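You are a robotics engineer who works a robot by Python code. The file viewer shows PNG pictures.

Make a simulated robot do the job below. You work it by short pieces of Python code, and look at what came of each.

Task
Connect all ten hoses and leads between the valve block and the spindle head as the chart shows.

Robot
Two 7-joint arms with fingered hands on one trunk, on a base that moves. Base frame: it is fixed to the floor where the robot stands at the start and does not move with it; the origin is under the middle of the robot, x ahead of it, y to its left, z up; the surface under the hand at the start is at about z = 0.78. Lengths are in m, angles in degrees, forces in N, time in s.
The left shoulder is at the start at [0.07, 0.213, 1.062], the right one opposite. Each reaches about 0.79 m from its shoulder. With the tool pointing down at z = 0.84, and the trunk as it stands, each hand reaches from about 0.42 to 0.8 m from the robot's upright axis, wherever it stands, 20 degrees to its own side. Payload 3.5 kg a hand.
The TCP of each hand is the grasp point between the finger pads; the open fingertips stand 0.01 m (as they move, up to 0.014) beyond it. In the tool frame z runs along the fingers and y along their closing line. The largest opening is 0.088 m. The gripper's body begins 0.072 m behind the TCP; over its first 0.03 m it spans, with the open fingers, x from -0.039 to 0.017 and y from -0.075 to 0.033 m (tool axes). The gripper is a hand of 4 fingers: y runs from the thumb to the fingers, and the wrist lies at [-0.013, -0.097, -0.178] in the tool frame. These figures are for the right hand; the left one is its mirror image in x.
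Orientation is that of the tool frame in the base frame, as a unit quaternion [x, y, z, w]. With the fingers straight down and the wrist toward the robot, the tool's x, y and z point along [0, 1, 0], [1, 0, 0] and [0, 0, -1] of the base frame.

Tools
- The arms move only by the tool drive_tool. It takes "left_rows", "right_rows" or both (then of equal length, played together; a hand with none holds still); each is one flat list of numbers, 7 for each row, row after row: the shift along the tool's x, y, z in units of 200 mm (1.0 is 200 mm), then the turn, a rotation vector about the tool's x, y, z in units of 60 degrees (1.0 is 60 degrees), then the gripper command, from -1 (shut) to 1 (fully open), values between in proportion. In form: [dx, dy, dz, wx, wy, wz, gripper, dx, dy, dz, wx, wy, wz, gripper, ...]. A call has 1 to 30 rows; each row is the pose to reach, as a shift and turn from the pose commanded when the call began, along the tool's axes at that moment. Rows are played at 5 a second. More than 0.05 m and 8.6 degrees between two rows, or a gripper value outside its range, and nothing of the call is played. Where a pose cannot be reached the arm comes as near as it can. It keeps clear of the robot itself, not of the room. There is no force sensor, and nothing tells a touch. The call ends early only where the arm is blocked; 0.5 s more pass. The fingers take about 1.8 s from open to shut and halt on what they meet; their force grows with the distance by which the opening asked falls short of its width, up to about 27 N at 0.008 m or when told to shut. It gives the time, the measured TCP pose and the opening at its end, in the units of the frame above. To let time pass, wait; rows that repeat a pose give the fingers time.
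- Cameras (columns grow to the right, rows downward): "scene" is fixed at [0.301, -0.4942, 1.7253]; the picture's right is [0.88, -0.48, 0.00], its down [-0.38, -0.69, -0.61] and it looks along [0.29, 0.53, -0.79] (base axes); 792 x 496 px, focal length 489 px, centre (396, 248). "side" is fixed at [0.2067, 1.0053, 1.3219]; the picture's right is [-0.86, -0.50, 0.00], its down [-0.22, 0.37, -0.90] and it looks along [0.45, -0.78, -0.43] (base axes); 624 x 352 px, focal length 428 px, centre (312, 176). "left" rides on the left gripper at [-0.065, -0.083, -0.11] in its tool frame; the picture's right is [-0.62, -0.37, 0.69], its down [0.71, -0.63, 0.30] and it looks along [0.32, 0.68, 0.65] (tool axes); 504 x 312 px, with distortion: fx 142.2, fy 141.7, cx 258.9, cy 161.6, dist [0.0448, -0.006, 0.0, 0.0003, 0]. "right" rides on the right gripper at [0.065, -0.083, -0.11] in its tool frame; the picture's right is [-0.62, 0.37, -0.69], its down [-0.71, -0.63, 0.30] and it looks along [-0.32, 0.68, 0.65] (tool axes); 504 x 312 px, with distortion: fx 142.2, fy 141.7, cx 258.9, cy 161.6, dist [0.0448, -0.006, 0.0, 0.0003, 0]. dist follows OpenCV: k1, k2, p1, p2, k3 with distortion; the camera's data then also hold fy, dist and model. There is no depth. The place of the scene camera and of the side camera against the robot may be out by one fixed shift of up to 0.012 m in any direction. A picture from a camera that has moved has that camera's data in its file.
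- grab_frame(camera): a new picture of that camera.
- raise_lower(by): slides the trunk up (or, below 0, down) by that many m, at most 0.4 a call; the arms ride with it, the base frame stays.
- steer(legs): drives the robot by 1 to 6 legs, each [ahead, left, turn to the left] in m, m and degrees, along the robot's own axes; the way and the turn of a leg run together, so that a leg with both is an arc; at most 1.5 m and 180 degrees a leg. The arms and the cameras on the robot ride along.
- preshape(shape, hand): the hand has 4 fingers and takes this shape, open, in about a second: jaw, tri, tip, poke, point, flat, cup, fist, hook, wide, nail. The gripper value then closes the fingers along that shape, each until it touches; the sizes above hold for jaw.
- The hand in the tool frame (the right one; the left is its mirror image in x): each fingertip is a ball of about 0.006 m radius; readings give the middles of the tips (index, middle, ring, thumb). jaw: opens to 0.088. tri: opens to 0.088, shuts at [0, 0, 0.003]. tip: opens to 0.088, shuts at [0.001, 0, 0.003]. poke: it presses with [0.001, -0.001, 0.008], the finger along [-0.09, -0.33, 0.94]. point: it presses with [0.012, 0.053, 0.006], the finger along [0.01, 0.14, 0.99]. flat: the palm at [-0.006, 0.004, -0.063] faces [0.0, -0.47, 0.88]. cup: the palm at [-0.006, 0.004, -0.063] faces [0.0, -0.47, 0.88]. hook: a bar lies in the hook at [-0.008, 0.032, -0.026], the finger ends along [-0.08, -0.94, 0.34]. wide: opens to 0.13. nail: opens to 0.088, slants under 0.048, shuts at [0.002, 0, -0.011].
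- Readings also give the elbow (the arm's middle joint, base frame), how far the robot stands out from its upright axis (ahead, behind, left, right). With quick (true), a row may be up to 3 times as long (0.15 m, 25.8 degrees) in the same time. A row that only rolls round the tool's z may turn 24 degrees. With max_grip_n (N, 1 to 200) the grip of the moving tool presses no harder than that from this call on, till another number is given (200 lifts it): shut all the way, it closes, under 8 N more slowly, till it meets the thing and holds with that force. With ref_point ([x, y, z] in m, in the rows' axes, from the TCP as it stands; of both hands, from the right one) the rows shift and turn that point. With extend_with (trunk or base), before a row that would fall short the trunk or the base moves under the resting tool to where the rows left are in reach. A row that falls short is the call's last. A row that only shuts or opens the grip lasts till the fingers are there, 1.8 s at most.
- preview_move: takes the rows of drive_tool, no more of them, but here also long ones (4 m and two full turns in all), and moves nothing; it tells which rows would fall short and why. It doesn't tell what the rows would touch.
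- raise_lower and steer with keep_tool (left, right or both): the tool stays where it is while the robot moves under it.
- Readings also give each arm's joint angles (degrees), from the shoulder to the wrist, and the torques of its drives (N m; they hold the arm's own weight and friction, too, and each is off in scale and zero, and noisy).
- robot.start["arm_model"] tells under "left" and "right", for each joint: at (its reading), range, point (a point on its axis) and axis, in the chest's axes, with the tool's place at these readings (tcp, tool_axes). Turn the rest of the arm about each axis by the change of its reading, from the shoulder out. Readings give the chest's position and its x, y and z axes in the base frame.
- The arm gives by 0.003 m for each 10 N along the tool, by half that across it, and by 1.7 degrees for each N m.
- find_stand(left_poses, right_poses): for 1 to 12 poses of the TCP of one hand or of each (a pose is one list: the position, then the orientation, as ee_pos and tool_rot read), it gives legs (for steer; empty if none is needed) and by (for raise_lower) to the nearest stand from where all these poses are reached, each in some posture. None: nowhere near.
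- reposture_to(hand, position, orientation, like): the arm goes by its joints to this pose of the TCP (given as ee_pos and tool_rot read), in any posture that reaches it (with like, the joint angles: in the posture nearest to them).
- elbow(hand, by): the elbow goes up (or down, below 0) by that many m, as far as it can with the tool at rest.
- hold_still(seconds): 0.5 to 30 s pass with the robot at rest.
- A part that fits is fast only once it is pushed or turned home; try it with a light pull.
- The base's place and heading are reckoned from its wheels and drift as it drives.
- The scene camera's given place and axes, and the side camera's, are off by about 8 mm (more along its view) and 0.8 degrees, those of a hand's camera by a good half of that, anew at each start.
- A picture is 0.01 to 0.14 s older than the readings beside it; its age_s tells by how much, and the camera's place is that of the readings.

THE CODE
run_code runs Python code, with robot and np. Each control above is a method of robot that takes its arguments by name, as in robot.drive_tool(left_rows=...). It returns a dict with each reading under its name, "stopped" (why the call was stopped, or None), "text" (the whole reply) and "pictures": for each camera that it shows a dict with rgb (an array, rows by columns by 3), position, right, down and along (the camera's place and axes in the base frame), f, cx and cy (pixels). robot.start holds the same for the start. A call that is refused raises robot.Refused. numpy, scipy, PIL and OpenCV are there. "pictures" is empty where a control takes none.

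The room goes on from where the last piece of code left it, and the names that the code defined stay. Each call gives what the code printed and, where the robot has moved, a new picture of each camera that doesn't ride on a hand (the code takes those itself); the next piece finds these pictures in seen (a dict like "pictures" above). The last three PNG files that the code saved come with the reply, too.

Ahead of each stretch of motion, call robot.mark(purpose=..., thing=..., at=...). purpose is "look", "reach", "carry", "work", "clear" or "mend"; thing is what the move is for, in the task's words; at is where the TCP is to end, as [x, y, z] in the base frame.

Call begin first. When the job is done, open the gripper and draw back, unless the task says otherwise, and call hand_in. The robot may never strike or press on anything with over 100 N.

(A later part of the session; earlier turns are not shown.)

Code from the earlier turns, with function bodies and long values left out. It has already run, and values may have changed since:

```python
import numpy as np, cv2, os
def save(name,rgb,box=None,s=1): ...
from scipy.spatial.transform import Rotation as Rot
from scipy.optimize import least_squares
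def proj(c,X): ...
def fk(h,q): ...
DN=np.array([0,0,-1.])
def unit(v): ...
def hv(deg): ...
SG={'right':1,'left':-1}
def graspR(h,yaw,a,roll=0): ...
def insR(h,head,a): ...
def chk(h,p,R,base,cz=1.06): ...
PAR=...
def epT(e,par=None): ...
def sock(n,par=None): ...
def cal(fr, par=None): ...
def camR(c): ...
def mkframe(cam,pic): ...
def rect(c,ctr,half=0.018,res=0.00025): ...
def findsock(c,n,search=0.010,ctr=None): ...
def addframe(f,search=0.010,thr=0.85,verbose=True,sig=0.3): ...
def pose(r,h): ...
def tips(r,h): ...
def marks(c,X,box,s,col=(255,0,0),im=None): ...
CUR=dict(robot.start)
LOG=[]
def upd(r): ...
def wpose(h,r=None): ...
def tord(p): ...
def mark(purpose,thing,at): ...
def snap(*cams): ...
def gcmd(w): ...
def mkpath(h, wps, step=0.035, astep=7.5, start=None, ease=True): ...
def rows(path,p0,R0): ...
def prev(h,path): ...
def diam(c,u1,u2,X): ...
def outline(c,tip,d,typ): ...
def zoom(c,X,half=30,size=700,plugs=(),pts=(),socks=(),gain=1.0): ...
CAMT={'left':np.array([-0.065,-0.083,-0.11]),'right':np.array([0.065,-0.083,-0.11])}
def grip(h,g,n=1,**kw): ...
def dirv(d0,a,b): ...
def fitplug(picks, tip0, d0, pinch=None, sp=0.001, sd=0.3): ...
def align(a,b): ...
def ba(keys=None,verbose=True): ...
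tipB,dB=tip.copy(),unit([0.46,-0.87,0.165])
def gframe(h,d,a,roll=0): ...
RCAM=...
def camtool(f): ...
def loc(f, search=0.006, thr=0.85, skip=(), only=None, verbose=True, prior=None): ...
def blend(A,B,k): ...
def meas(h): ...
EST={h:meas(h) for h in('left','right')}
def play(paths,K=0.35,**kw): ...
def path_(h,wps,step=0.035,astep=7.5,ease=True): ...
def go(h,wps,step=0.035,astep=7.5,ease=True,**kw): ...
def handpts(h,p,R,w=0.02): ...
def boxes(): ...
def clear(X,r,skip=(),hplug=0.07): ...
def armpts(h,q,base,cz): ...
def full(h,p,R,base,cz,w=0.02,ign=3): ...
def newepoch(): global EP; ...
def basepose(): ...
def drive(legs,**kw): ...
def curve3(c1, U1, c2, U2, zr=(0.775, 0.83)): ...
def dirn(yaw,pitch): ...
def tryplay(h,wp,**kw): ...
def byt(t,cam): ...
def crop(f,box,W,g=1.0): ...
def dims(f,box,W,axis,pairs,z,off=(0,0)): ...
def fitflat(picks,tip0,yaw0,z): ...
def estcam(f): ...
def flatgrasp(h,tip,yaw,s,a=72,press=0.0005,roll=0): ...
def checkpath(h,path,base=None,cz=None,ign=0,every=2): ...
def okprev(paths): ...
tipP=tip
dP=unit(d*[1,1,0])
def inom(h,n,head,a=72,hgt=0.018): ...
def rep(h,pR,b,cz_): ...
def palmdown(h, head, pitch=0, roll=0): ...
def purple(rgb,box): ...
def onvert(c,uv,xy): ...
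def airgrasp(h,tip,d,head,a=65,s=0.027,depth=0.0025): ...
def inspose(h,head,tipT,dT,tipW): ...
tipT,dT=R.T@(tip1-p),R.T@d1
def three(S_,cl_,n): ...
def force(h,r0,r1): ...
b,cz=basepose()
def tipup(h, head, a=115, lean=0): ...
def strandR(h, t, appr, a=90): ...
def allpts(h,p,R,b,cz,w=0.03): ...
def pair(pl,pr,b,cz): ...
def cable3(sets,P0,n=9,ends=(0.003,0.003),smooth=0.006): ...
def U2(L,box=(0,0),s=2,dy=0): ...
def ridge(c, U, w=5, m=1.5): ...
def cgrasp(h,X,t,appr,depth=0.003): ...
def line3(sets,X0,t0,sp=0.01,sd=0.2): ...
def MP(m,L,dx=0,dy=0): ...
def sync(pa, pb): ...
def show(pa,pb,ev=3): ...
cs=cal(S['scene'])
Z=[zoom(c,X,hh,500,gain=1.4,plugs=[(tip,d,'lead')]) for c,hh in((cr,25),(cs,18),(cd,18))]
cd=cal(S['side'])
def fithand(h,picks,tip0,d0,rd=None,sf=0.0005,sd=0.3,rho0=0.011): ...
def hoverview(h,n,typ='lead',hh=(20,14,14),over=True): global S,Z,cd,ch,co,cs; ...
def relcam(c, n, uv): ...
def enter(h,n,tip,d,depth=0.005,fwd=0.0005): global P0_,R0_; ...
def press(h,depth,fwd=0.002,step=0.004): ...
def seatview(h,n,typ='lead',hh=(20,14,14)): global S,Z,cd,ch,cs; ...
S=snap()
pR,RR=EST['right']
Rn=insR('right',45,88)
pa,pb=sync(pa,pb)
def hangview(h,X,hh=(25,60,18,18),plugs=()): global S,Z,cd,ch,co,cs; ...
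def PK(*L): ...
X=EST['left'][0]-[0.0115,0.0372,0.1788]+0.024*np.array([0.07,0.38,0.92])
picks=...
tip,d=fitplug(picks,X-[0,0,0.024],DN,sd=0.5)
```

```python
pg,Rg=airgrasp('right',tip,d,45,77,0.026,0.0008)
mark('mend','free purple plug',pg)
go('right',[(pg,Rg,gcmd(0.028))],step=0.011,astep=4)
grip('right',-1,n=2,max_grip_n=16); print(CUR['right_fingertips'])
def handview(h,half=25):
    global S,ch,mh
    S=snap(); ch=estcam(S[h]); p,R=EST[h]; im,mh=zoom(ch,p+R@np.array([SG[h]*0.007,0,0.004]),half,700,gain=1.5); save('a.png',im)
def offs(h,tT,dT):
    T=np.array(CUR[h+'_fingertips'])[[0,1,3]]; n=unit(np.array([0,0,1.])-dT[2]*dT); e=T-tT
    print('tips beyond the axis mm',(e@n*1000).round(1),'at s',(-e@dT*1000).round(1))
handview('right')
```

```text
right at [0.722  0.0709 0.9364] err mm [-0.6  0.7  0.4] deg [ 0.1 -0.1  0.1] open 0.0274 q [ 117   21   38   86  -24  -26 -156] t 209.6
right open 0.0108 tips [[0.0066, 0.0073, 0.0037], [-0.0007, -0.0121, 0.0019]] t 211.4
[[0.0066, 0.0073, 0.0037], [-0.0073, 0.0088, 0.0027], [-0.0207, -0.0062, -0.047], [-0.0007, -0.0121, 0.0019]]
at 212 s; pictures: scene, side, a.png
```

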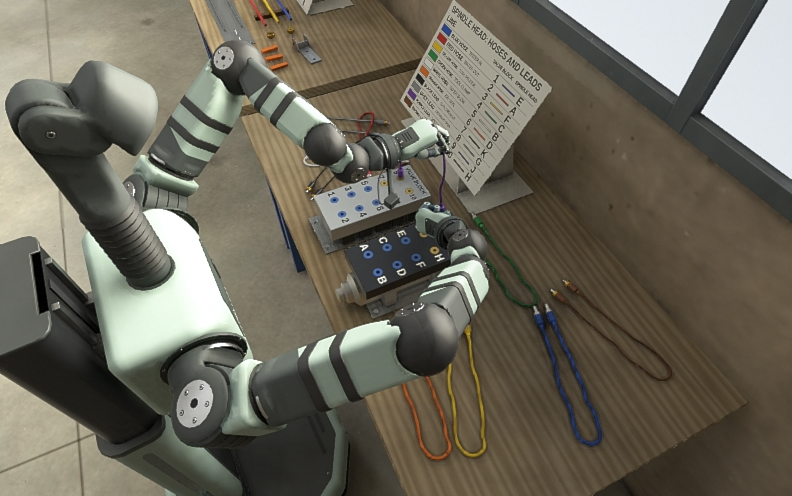

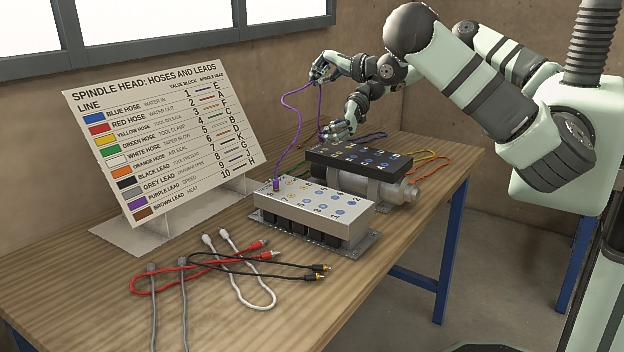

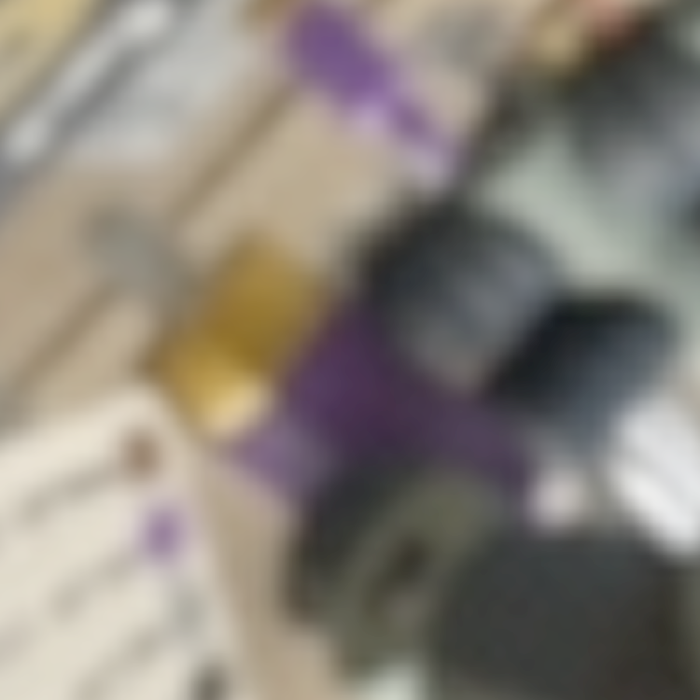

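```python
tip,d,tT,dT=fithand('right',[(ch,0.016,mh((283,365)),0.4),(ch,0.009,mh((203,303)),0.5),(ch,0.0,mh((95,222)),0.6)],tip,d); offs('right',tT,dT)
cd=cal(S['side']); co=estcam(S['left']); X=tip-0.024*d
save('a.png',np.hstack([zoom(c,X,k,550,gain=1.4,plugs=[(tip,d,'lead')])[0] for c,k in((ch,25),(co,60),(cd,14))]))
```

```text
res [-0.3  0.4 -0.1 -0.5 -0.9  0.   0.2  0.7  1. ] rho 0.0106 sd mm [1.3 3.9 0.9] deg [3.8 8.3]
tipT [26.4 -3.8 10.3] a 80 side -3 tip [0.7287 0.063  0.9092] d [ 0.021 -0.348 -0.937]
tips beyond the axis mm [-3.1 -1.8 -3.9] at s [21.2 35.2 27.6]
at 212 s; pictures: a.png
```

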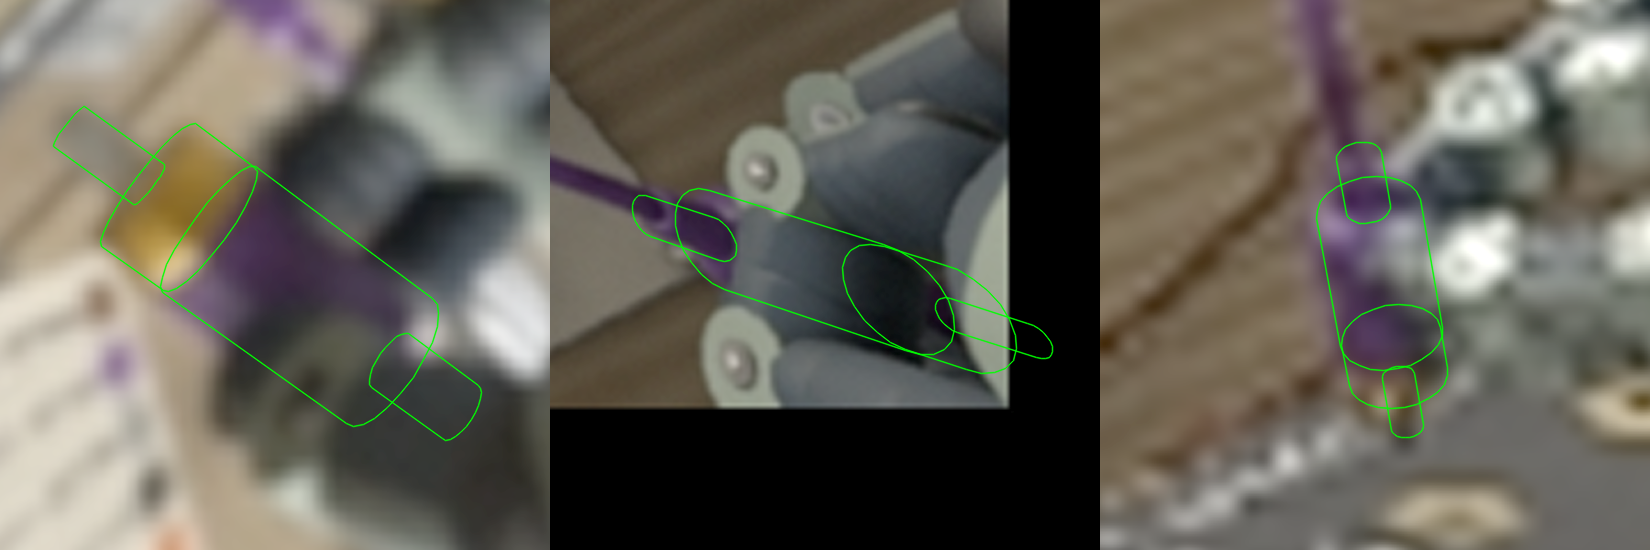

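```python
pH_,RH_=inspose('right',45,tT,dT,sock('J')+[0,0,0.009]); print(rep('right',(pH_-[0,0,0.02],RH_),b,cz))
pa=path_('left',[(EST['left'][0]+[-0.002,-0.008,-0.02],None,None)],step=0.008)
pb=path_('right',[(pH_,RH_,None)],step=0.008,astep=5)
pa,pb=sync(pa,pb)
mark('carry','purple plug to spindle socket J',pH_)
if okprev({'left':pa,'right':pb}): play({'left':pa,'right':pb})
hoverview('right','J')
```

```text
m23 0.007 th3/spindle
left at [0.7345 0.0885 1.0687] err mm [ 0.1  0.3 -0.4] deg [ 0.   0.  -0.1] open 0.0 q [133  11  63 108  71  51  -1] t 214.0
right at [0.7169 0.0577 0.9343] err mm [0.  0.1 1. ] deg [-0.1 -0.2  0. ] open 0.0001 q [ 101   29   45   82  -40  -30 -158] t 214.0
no sockets seen
[[0.006, -0.0002, 0.0032], [-0.0111, -0.0029, 0.0008], [-0.0211, -0.0043, -0.0542], [-0.001, 0.0027, 0.0001]]
at 214 s; pictures: scene, side, a.png
```

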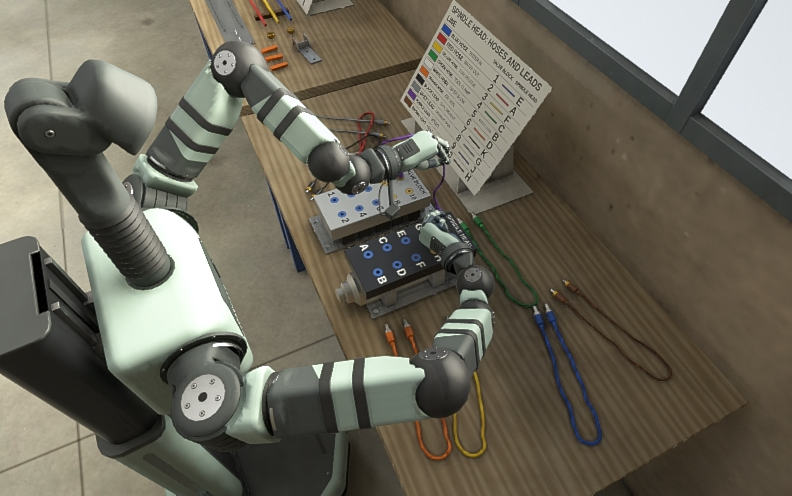

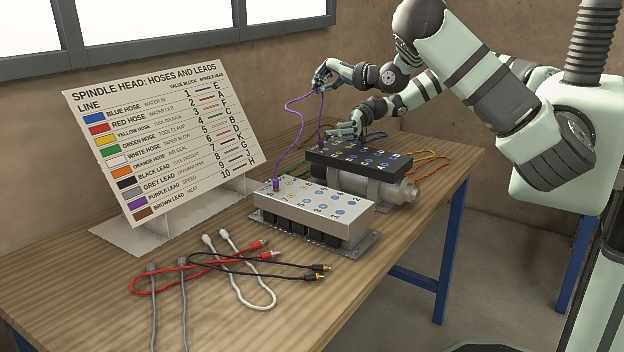

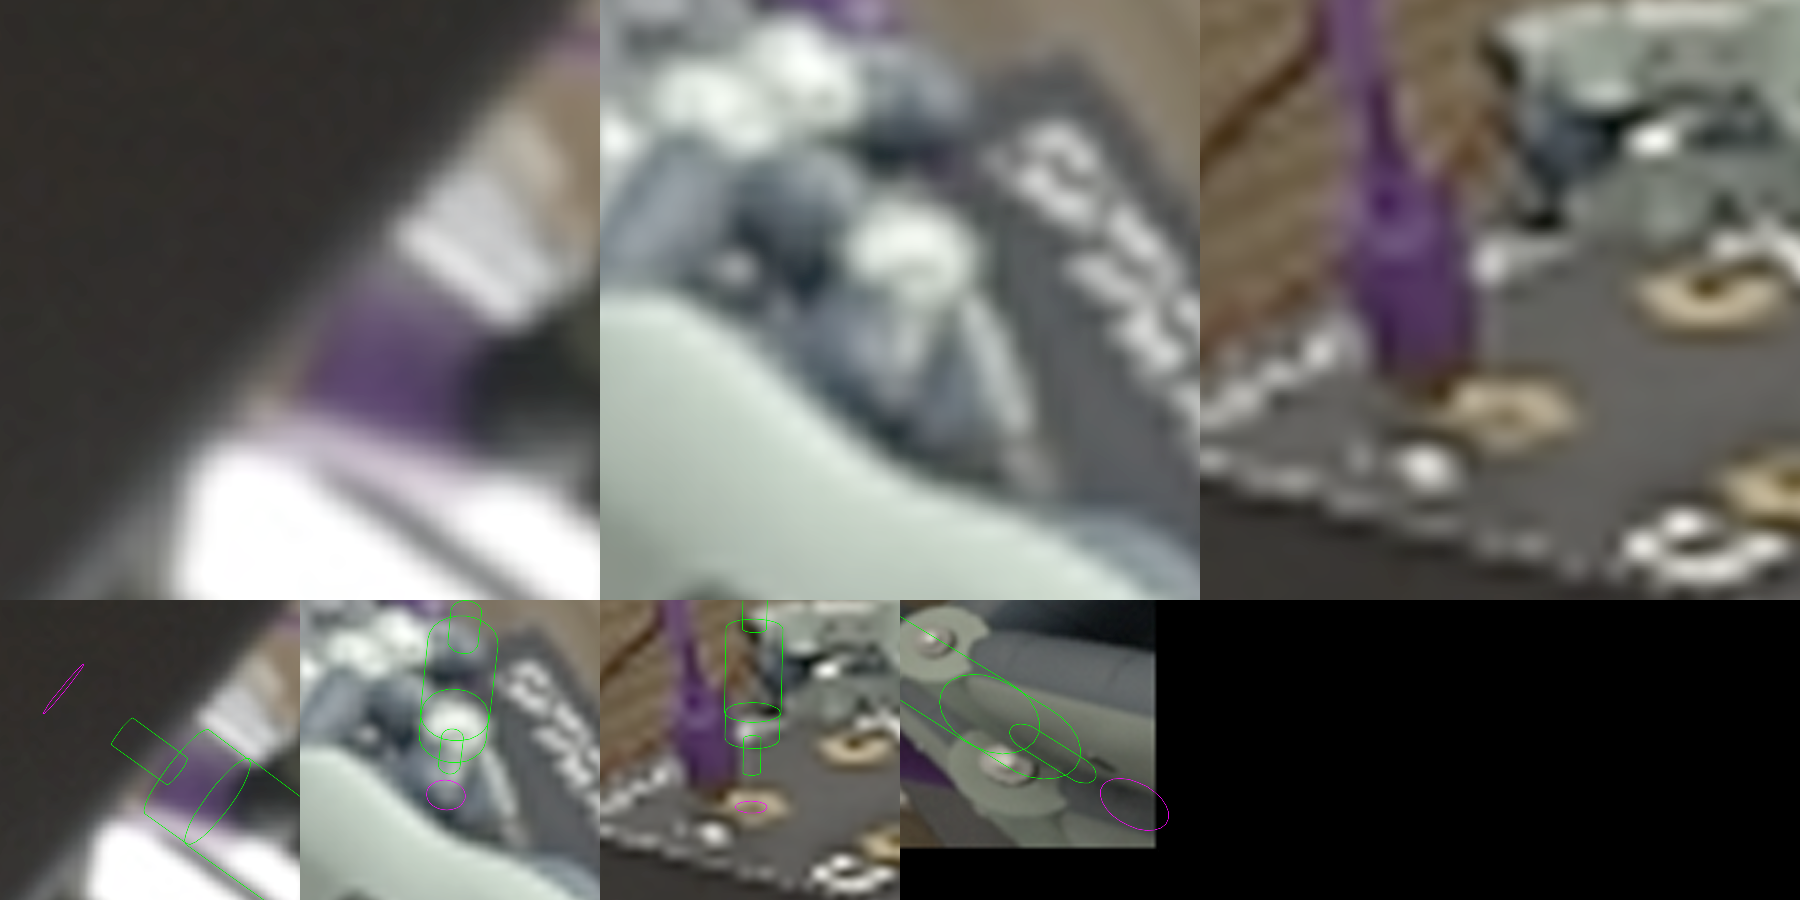

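```python
for l in LOG:
    f=list(l.values())[0]; rd=f['rd']
    if 95<rd['time_s']<175: print(rd['time_s'],list(l.keys()),'L',(np.array(rd['left_fingertips'])*1000).round(1).tolist(),rd['left_opening'],'R',(np.array(rd['right_fingertips'])*1000).round(1).tolist(),rd['right_opening'])
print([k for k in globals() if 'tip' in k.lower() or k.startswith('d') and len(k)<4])
```

```text
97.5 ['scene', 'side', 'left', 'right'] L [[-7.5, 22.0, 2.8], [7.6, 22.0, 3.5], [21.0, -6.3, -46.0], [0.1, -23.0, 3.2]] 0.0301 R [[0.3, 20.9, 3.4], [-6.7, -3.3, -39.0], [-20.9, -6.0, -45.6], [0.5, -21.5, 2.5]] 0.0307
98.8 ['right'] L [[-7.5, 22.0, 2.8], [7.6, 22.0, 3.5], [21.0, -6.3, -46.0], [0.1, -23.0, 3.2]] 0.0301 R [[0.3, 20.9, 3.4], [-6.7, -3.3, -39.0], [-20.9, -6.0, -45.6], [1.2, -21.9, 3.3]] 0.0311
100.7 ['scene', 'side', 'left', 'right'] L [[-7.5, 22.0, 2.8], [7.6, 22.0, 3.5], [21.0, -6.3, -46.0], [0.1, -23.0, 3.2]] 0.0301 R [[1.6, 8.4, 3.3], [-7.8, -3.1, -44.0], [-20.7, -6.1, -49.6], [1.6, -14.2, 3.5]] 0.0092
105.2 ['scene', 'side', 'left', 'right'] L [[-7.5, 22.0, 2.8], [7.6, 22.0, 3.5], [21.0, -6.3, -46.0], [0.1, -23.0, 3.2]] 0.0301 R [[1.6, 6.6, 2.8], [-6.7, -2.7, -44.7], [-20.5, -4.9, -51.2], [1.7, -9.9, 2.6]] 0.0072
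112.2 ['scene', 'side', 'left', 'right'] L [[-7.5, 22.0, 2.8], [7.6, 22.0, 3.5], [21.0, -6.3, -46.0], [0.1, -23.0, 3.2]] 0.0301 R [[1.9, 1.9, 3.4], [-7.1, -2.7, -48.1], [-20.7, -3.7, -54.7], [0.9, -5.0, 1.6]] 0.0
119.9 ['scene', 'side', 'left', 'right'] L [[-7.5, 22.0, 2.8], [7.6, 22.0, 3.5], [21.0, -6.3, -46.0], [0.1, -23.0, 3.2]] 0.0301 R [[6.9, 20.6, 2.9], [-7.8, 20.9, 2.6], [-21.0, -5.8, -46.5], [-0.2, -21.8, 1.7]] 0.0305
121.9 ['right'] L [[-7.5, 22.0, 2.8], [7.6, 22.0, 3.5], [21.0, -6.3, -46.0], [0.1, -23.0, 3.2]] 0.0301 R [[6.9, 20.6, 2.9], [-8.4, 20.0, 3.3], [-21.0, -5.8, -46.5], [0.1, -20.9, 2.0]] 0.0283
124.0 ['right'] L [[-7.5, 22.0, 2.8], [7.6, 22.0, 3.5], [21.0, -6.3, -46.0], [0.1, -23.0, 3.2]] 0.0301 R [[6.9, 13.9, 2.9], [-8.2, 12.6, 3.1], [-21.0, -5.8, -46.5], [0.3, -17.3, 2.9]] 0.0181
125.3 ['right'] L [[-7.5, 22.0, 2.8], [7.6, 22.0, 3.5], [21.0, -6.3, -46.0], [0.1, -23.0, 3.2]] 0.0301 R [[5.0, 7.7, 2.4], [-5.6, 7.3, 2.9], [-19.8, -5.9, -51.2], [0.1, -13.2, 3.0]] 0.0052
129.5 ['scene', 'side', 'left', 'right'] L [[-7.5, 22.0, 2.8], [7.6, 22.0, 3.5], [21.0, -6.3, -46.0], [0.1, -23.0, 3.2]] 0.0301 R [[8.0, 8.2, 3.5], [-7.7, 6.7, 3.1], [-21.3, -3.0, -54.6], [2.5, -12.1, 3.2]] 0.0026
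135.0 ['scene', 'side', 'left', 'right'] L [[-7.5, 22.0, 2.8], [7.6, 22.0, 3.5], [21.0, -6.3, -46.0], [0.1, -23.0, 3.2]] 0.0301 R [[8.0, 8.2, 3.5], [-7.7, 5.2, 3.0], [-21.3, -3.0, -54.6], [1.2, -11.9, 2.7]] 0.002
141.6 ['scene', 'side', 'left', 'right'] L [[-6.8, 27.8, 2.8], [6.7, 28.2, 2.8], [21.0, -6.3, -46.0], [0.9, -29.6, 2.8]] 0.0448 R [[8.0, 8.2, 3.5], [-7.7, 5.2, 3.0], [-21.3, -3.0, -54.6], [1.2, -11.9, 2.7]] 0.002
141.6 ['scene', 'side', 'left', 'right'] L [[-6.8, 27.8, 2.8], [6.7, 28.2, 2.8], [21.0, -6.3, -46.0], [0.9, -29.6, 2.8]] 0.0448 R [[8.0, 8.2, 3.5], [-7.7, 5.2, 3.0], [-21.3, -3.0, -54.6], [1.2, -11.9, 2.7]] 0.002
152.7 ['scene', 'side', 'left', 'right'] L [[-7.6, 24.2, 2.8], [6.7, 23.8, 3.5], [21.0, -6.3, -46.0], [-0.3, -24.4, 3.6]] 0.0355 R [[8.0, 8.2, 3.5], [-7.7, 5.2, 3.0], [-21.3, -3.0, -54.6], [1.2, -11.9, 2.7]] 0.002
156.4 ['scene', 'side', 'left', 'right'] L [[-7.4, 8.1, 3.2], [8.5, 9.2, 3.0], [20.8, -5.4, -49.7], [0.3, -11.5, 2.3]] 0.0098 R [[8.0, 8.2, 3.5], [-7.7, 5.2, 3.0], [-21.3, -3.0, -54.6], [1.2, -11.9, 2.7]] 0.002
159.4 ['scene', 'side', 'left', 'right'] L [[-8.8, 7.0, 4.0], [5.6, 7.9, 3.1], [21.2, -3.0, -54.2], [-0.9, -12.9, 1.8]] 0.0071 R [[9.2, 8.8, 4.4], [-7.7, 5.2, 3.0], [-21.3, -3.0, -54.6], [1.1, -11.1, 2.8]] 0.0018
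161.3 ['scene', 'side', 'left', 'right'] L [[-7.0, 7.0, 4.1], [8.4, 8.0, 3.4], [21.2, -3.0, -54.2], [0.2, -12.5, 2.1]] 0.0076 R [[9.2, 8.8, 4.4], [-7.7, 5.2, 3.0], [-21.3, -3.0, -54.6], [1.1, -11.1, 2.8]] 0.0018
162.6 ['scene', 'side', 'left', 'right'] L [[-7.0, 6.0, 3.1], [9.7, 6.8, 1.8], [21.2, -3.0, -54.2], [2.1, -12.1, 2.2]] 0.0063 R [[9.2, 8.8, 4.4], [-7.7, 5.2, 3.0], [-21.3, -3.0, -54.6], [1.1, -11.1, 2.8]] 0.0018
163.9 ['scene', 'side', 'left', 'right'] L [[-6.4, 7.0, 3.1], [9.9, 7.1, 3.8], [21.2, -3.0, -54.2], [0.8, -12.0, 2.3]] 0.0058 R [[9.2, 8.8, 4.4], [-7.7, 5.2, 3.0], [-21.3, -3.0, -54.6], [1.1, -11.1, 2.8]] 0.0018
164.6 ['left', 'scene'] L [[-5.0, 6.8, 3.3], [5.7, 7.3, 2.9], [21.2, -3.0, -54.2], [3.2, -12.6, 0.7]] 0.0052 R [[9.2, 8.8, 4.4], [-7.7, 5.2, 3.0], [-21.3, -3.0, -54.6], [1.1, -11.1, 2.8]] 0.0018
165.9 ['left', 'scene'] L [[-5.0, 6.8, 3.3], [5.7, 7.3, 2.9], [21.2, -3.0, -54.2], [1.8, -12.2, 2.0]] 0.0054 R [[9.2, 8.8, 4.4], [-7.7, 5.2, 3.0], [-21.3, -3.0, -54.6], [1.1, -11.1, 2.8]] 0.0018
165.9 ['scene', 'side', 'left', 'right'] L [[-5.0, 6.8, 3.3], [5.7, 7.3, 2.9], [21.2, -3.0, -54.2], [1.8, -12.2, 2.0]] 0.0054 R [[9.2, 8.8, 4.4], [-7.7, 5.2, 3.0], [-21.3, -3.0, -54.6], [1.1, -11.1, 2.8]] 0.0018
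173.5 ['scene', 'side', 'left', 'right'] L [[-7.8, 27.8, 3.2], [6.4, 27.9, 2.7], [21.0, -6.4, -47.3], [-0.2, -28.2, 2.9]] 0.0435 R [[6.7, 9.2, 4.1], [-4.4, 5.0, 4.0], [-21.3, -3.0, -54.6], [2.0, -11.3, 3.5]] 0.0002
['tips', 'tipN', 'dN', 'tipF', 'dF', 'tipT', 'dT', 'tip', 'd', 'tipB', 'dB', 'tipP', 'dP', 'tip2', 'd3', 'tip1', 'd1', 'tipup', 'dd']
at 214 s; pictures: none, as the robot has not moved
```

```python
def toolcam(f):
    h=f['cam']; g=dict(f); g['R0']=RCAM[h]; g['p0']=CAMT[h]; c=dict(g); v=PAR[h]; c['position']=g['p0']+g['R0']@v[:3]; R=g['R0']@Rot.from_rotvec(v[3:]).as_matrix(); c['right'],c['down'],c['along']=R.T; return c
FR=[byt(156.4,'left'),byt(159.4,'left'),byt(125.3,'right'),byt(129.5,'right')]
ZZ=[zoom(toolcam(f),np.array([SG[f['cam']]*0.007,0,0.004]),25,450,gain=1.5) for f in FR]
save('a.png',np.hstack([z[0] for z in ZZ])); print(tipT,tipB,dB,tipP,dP)
```

```text
[-0.024  -0.0046  0.0149] [0.7759 0.2325 0.8736] [ 0.461  -0.8719  0.1654] [0.7634 0.1039 0.9054] [ 0.1583  0.9874 -0.    ]
at 214 s; pictures: a.png
```

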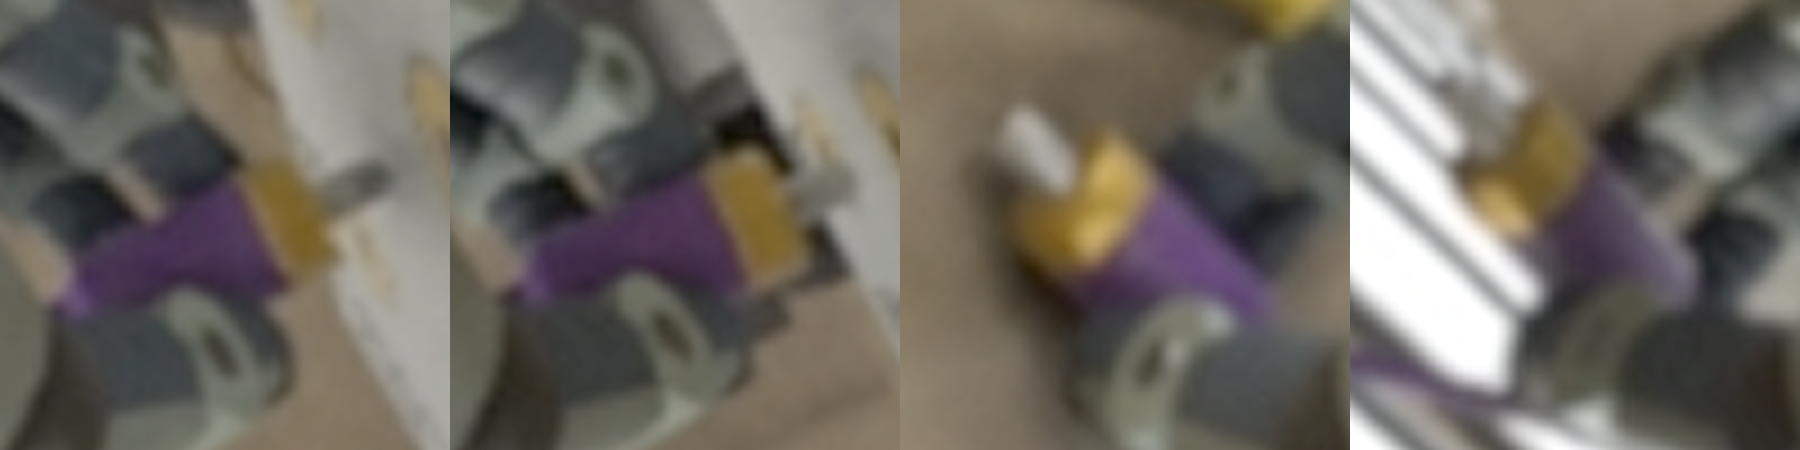

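```python
def fitT(f,picks,a0=75):
    h=f['cam']; c=toolcam(f); T=np.array(f['rd'][h+'_fingertips'])[[0,1,3]]; d0=np.array([SG[h]*np.sin(np.radians(a0)),0,np.cos(np.radians(a0))]); tip0=0.027*d0+[0,-0.002,0.002]
    def res(x):
        tip=x[:3]; d=dirv(d0,x[3],x[4]); r=[x[3]/.3,x[4]/.3,(d[1]+0.03)/0.07]+list((tip-tip0)/0.01)+[(x[5]-0.0105)/0.001]
        e=T-tip; r+=list((np.linalg.norm(e-np.outer(e@d,d),axis=1)-x[5])/0.0006)
        for s,uv,sg in picks:
            if s is not None: r+=list((proj(c,tip-s*d)[0]-uv)/sg)
            else:
                a,b=proj(c,np.array([tip,tip-0.04*d])); t=unit(b-a); r.append(((uv-a)@[-t[1],t[0]])/sg)
        return np.array(r)
    s=least_squares(res,np.r_[tip0,0,0,0.0105],x_scale=[.001]*3+[.03]*2+[.001]); tT=s.x[:3]; dT=dirv(d0,s.x[3],s.x[4]); n=unit(np.array([0,0,1.])-dT[2]*dT); e=T-tT
    print('res',s.fun[7:].round(1),'tipT',(tT*1000).round(1),'a %.0f side %.0f'%(np.degrees(np.arctan2(abs(dT[0]),dT[2])),np.degrees(np.arcsin(dT[1]))),'beyond',(e@n*1000).round(1),'s',(-e@dT*1000).round(1)); return tT,dT
fitT(FR[0],[(0.016,ZZ[0][1]((265,228)),.4),(0.0,ZZ[0][1]((392,175)),.5),(0.009,ZZ[0][1]((320,205)),.5),(0.038,ZZ[0][1]((85,310)),1.2)])
fitT(FR[1],[(0.016,ZZ[1][1]((278,230)),.4),(0.0,ZZ[1][1]((405,180)),.6),(0.009,ZZ[1][1]((335,208)),.5),(0.038,ZZ[1][1]((90,305)),1.2)])
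fitT(FR[2],[(0.016,ZZ[2][1]((208,228)),.6),(0.0,ZZ[2][1]((115,120)),.5),(0.009,ZZ[2][1]((165,182)),.5)],100)
fitT(FR[3],[(0.016,ZZ[3][1]((207,195)),.6),(0.0,ZZ[3][1]((110,75)),.7),(0.009,ZZ[3][1]((160,140)),.6)],100);
```

```text
res [-0.5  0.4  0.1 -0.   0.6 -0.1 -0.4 -0.   0.1  0.8 -0.2] tipT [-23.4  -3.7  14.4] a 62 side -6 beyond [-1.9  5.3 -0.2] s [20.4 34.6 25.7]
res [-0.6  0.4  0.1 -0.2  0.5  0.2 -0.4 -0.3  0.   1.1  0. ] tipT [-24.2  -5.   15.1] a 59 side -6 beyond [-1.1  5.4 -0.2] s [20.  32.9 25.9]
res [ 0.2 -0.1 -0.1 -0.5 -0.6  0.   0.5  0.4 -0.2] tipT [26.3 -2.7  1.7] a 96 side 0 beyond [-1.5 -2.1 -1.4] s [21.2 31.8 26.2]
res [ 0.5 -0.5 -0.2 -0.5 -1.2 -0.1  0.8  0.7  0.4] tipT [30.1 -0.5  0.1] a 91 side 4 beyond [3.  2.3 2.6] s [21.5 37.3 28.3]
at 214 s; pictures: none, as the robot has not moved
```

```python
X=sock('J')+[0.006,0.012,0.02]; hangview('right',X,hh=(25,70,18,18))
```

```text
no sockets seen
at 214 s; pictures: a.png
```

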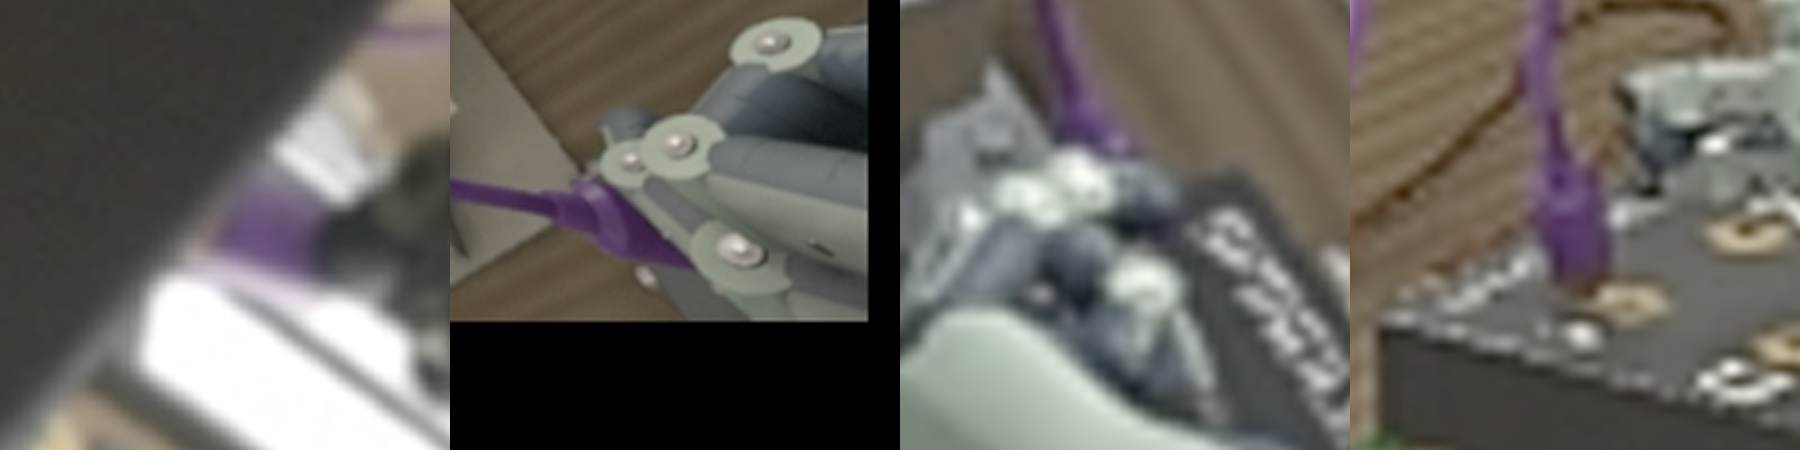

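```python
d=unit([0.02,-0.28,-0.96]); pg,Rg=airgrasp('right',np.array([0.7255,0.066,0.9146]),d,45,77,0.026,0.0015)
pa=path_('left',[(np.array([0.7369,0.0966,1.094]),None,None)],step=0.006)
pb=path_('right',[(pg-0.022*hv(45),Rg,gcmd(0.03))],step=0.006,astep=3)
pa,pb=sync(pa,pb)
mark('mend','free purple plug',pg)
play({'left':pa,'right':pb})
```

```text
left at [0.7365 0.0977 1.094 ] err mm [-0.4  1.1 -0. ] deg [ 0.1 -0.   0. ] open 0.0 q [136  14  63 108  68  48  -6] t 216.5
right at [0.7073 0.0586 0.9394] err mm [-0.4  1.  -0.8] deg [-0.2 -0.1  0. ] open 0.0281 q [ 120   24   37   91  -22  -25 -158] t 216.5
at 217 s; pictures: scene, side
```

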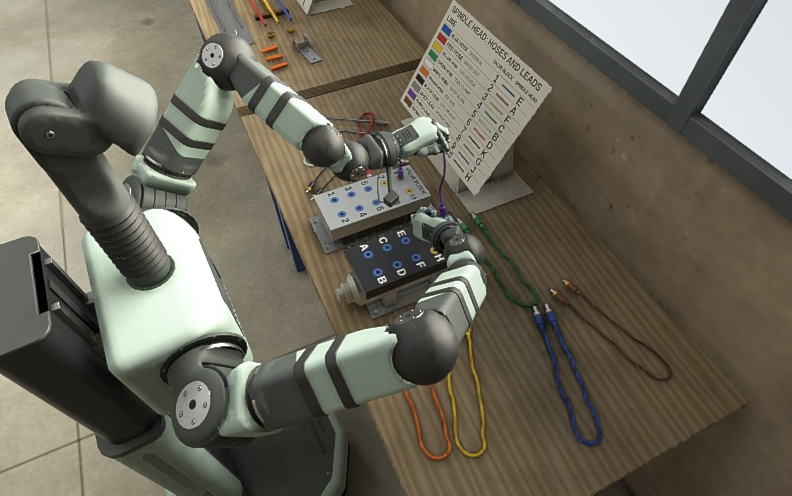

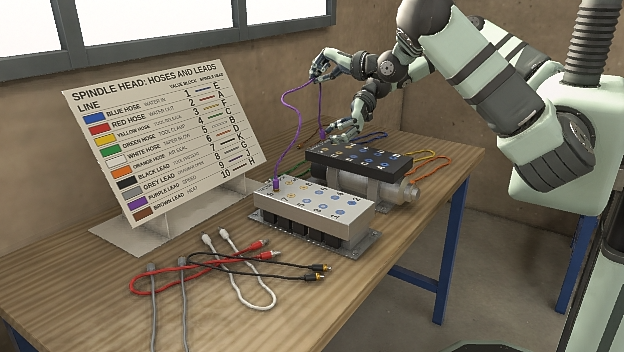

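```python
X=np.array([0.725,0.073,0.938]); hangview('right',X)
```

```text
loc right ['A', 'C', 'E', 'F', 'G', 'H', 'J', 'K'] shift mm [-1.2  1.2 -1.1] deg [ 0.13  0.06 -0.12] rms px 0.12
at 221 s; pictures: a.png
```

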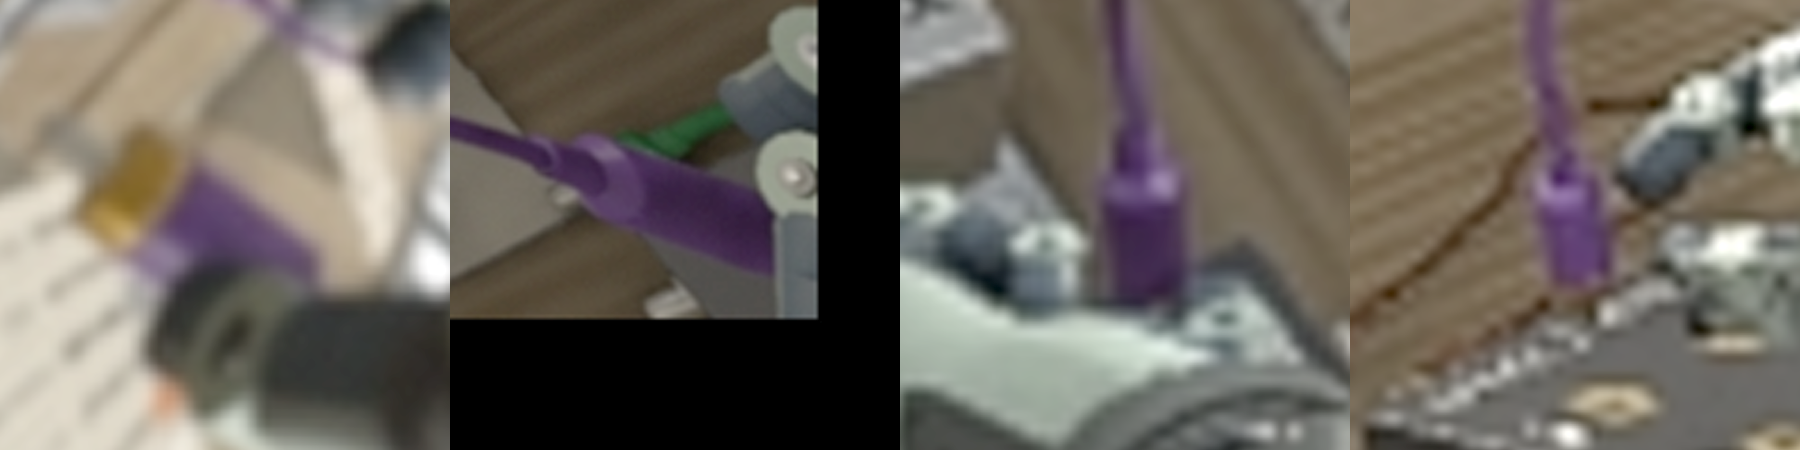

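```python
picks=PK((0,0.016,158,213,0.5),(0,0.009,108,178,0.5),(0,0.0,42,130,0.8),(1,0.038,600,178,3),(1,0.047,540,152,3),(1,None,740,228,3),
  (2,0.038,1141,178,0.6),(2,None,1145,270,0.35),(2,None,1135,130,0.5),(3,None,1576,255,0.35),(3,None,1560,160,0.5))
tip,d=fitplug(picks,X-[0,0,0.024],DN,sd=0.5); print(tip,d,np.degrees(np.arccos(-d[2])))
EST['right']=blend(EST['right'],camtool(loc(S['right'],prior=EST['right'],thr=0.8,verbose=False)),0.7)
tm=0.5*tip+0.5*np.array([0.7275,0.0645,0.9142]); dm=unit(d+np.array([0.02,-0.3,-0.95]))
pg,Rg=airgrasp('right',tm,dm,45,77,0.027,0.002); print(pg)
go('right',[(pg,Rg,gcmd(0.026)),(pg,Rg,gcmd(0.018))],step=0.011,astep=4,max_grip_n=8)
print(CUR['right_fingertips'])
```

```text
fit res [-0.3 -1.2  0.3 -0.6  0.7  0.4 -0.6 -0.1 -0.1  0.5  0.2  0.  -1.  -2.7  0.1  0.1 -1.2] sd mm [0.8 1.9 0.5] deg [1.4 3.9]
[0.7285 0.0641 0.9144] [ 0.0599 -0.2702 -0.9609] 16.067870769238365
[0.7256 0.0723 0.9407]
right at [0.7256 0.0725 0.9407] err mm [0.1 0.2 0. ] deg [ 0.2  0.1 -0.2] open 0.02 q [ 118   21   38   85  -22  -26 -157] t 222.8
[[0.0075, 0.0142, 0.003], [-0.0071, 0.0139, 0.0029], [-0.0208, -0.0064, -0.0468], [0.0002, -0.0134, 0.0016]]
at 223 s; pictures: scene, side
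```

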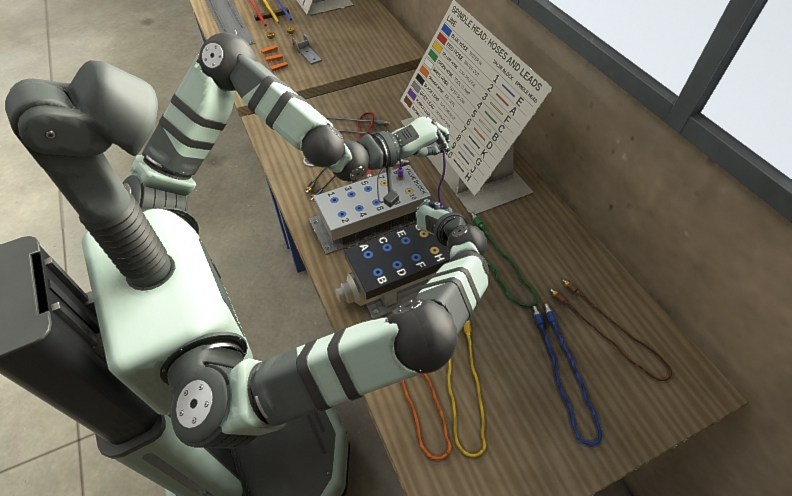

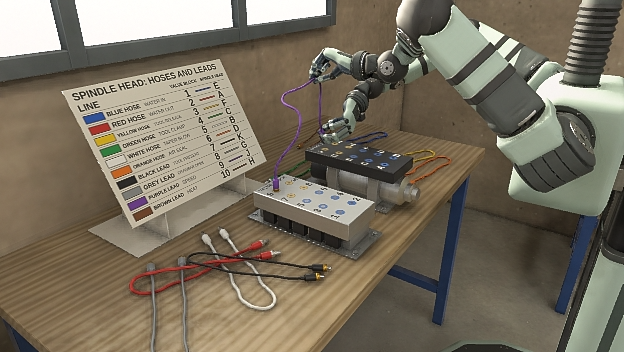

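```python
handview('right')
```

```text
at 223 s; pictures: a.png
```

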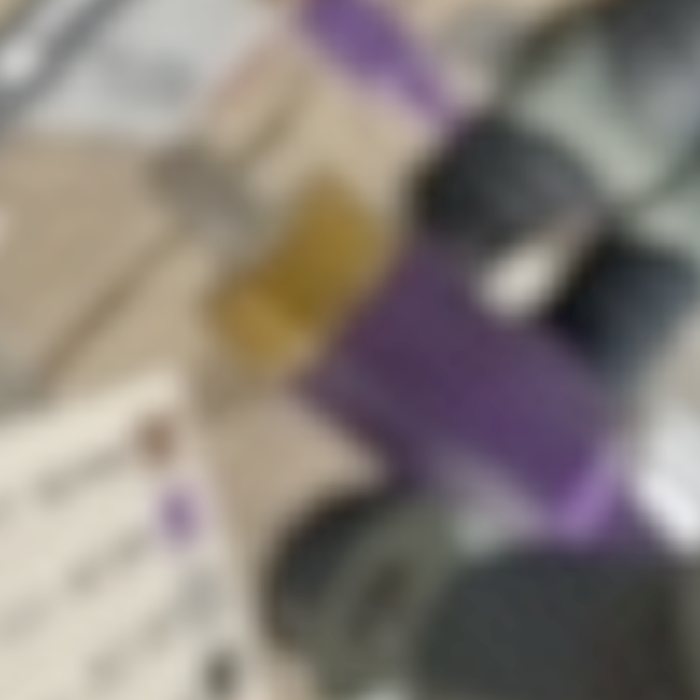

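```python
def fitloose(h,picks,a0=77,sy=0.0012):
    c=toolcam(S[h]); T=np.array(CUR[h+'_fingertips'])[[0,1,3]]; ym=(T[0,1]+T[1,1])/4+T[2,1]/2
    d0=np.array([SG[h]*np.sin(np.radians(a0)),0,np.cos(np.radians(a0))]); tip0=0.027*d0+[0,0,0.002]
    def res(x):
        tip=x[:3]; d=dirv(d0,x[3],x[4]); r=[x[3]/.2,x[4]/.2,d[1]/0.08]+list((tip-tip0)/0.01)+[((tip-tip[0]/d[0]*d)[1]-ym)/sy]
        for s,uv,sg in picks:
            if s is not None: r+=list((proj(c,tip-s*d)[0]-uv)/sg)
            else:
                a,b=proj(c,np.array([tip,tip-0.04*d])); t=unit(b-a); r.append(((uv-a)@[-t[1],t[0]])/sg)
        return np.array(r)
    s=least_squares(res,np.r_[tip0,0,0],x_scale=[.001]*3+[.03]*2); tT=s.x[:3]; dT=dirv(d0,s.x[3],s.x[4])
    print('res',s.fun[6:].round(1),'tipT',(tT*1000).round(1),'a %.0f side %.0f'%(np.degrees(np.arctan2(abs(dT[0]),dT[2])),np.degrees(np.arcsin(dT[1])))); offs(h,tT,dT); return tT,dT
tT,dT=fitloose('right',[(0.016,mh((352,315)),.4),(0.009,mh((270,250)),.5),(0.0,mh((165,165)),.6),(0.038,mh((585,505)),.7)])
```

```text
res [-0.7 -0.6 -0.5  0.3  0.2  0.8  0.8 -0.2 -0.5] tipT [26.5  0.2  5. ] a 76 side 2
tips beyond the axis mm [2.5 5.8 3. ] at s [18.5 32.8 26.7]
at 223 s; pictures: none, as the robot has not moved
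```

```python
def settle(h,tT,dT,want=0.0003,n_=8):
    p,R=EST[h]; T=np.array([0,-0.012,0.002]); n=unit(np.array([0,0,1.])-dT[2]*dT); sh=(want-(T-tT)@n)*n; print('shift mm',(sh*1000).round(1))
    if np.linalg.norm(sh)>0.0008: go(h,[(p+R@sh,R,None)],step=0.004,ease=False,K=0)
    grip(h,-1,n=2,max_grip_n=n_); print(CUR[h+'_fingertips']); return tT-sh*(np.linalg.norm(sh)>0.0008)
tT=settle('right',tT,dT); handview('right')
```

```text
shift mm [ 0.7  0.  -3.1]
right at [0.7234 0.0697 0.9411] err mm [ 0.1 -0.5 -0.1] deg [ 0.1  0.1 -0.2] open 0.0176 q [ 118   21   38   86  -22  -26 -157] t 223.5
right open 0.0073 tips [[0.0078, 0.0114, 0.0045], [0.0005, -0.0117, 0.0034]] t 225.0
[[0.0078, 0.0114, 0.0045], [-0.0069, 0.0095, 0.004], [-0.0216, -0.0058, -0.0512], [0.0005, -0.0117, 0.0034]]
at 225 s; pictures: scene, side, a.png
```

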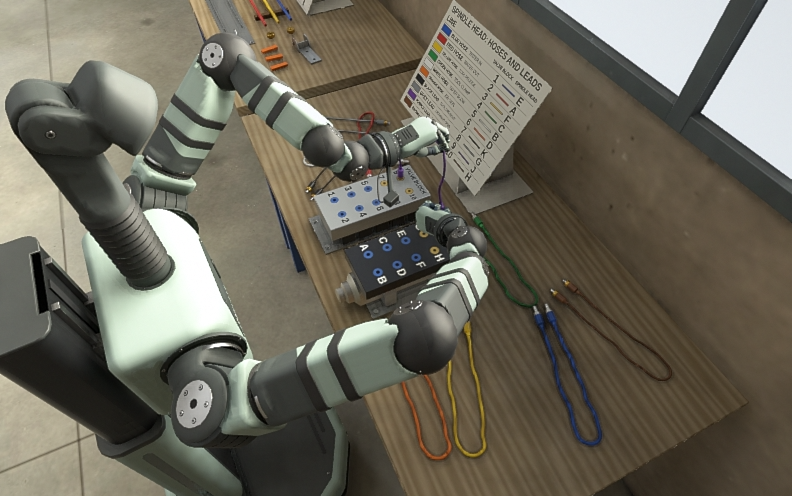

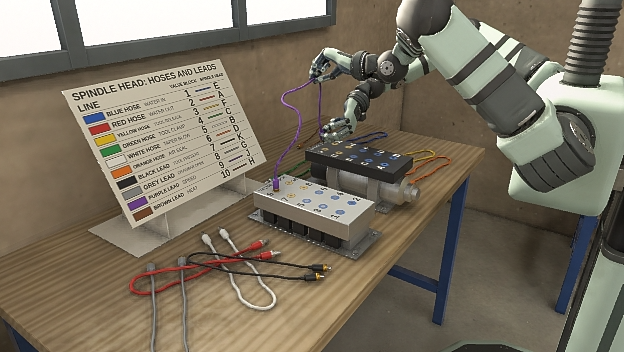

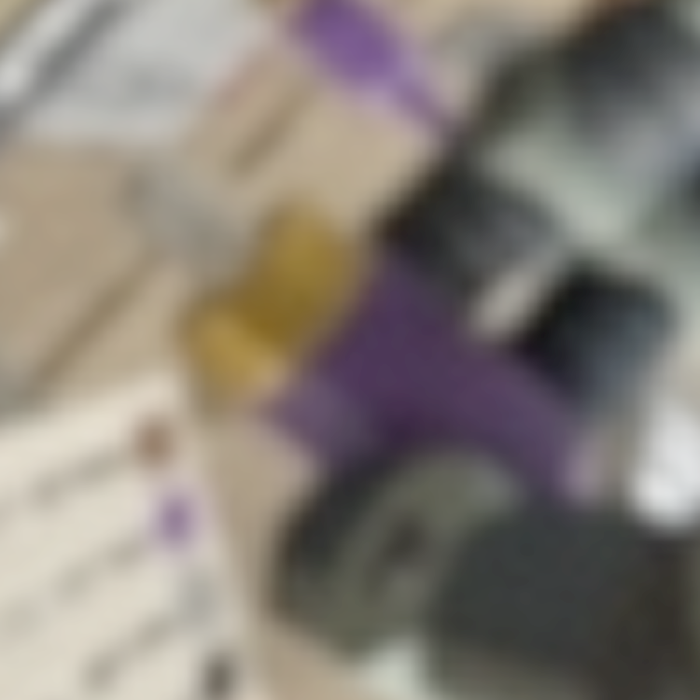

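```python
tT,dT=fitT(S['right'],[(0.016,mh((322,335)),.4),(0.009,mh((240,268)),.5),(0.0,mh((135,185)),.6),(0.038,mh((550,525)),1.2)])
pH_,RH_=inspose('right',45,tT,dT,sock('J')+[0,0,0.009]); print(rep('right',(pH_-[0,0,0.02],RH_),b,cz))
```

```text
res [ 1.  -0.4 -0.1 -0.7 -0.9  0.3  0.3  1.1  0.9  0.  -0.7] tipT [25.7  0.5  9.8] a 75 side 2 beyond [-0.5  2.9  0.6] s [18.2 32.6 26.5]
m26 0.016 th3/spindle
at 225 s; pictures: none, as the robot has not moved
```

```python
pH_,RH_=inspose('right',45,tT,dT,sock('J')+[0,0,0.011])
pa=path_('left',[(EST['left'][0]+[-0.002,-0.008,-0.024],None,None)],step=0.008)
pb=path_('right',[(pH_,RH_,None)],step=0.008,astep=5)
pa,pb=sync(pa,pb)
mark('carry','purple plug to spindle socket J',pH_)
if okprev({'left':pa,'right':pb}): play({'left':pa,'right':pb})
hoverview('right','J')
```

```text
left at [0.7353 0.0889 1.0695] err mm [ 0.6 -0.1 -0.5] deg [0.  0.  0.1] open 0.0 q [133  11  62 108  70  50  -1] t 226.5
right at [0.7213 0.0581 0.9353] err mm [ 1.1 -0.7  0.5] deg [-0.3 -0.2  0.3] open 0.0073 q [ 108   27   42   83  -33  -29 -157] t 226.5
loc right ['H', 'K'] shift mm [-0.3 -0.4  0.5] deg [ 0.01 -0.02  0.01] rms px 0.05
[[0.0078, 0.0114, 0.0045], [-0.0069, 0.0095, 0.004], [-0.0207, -0.0046, -0.0545], [0.0014, -0.011, 0.0033]]
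at 227 s; pictures: scene, side, a.png
```

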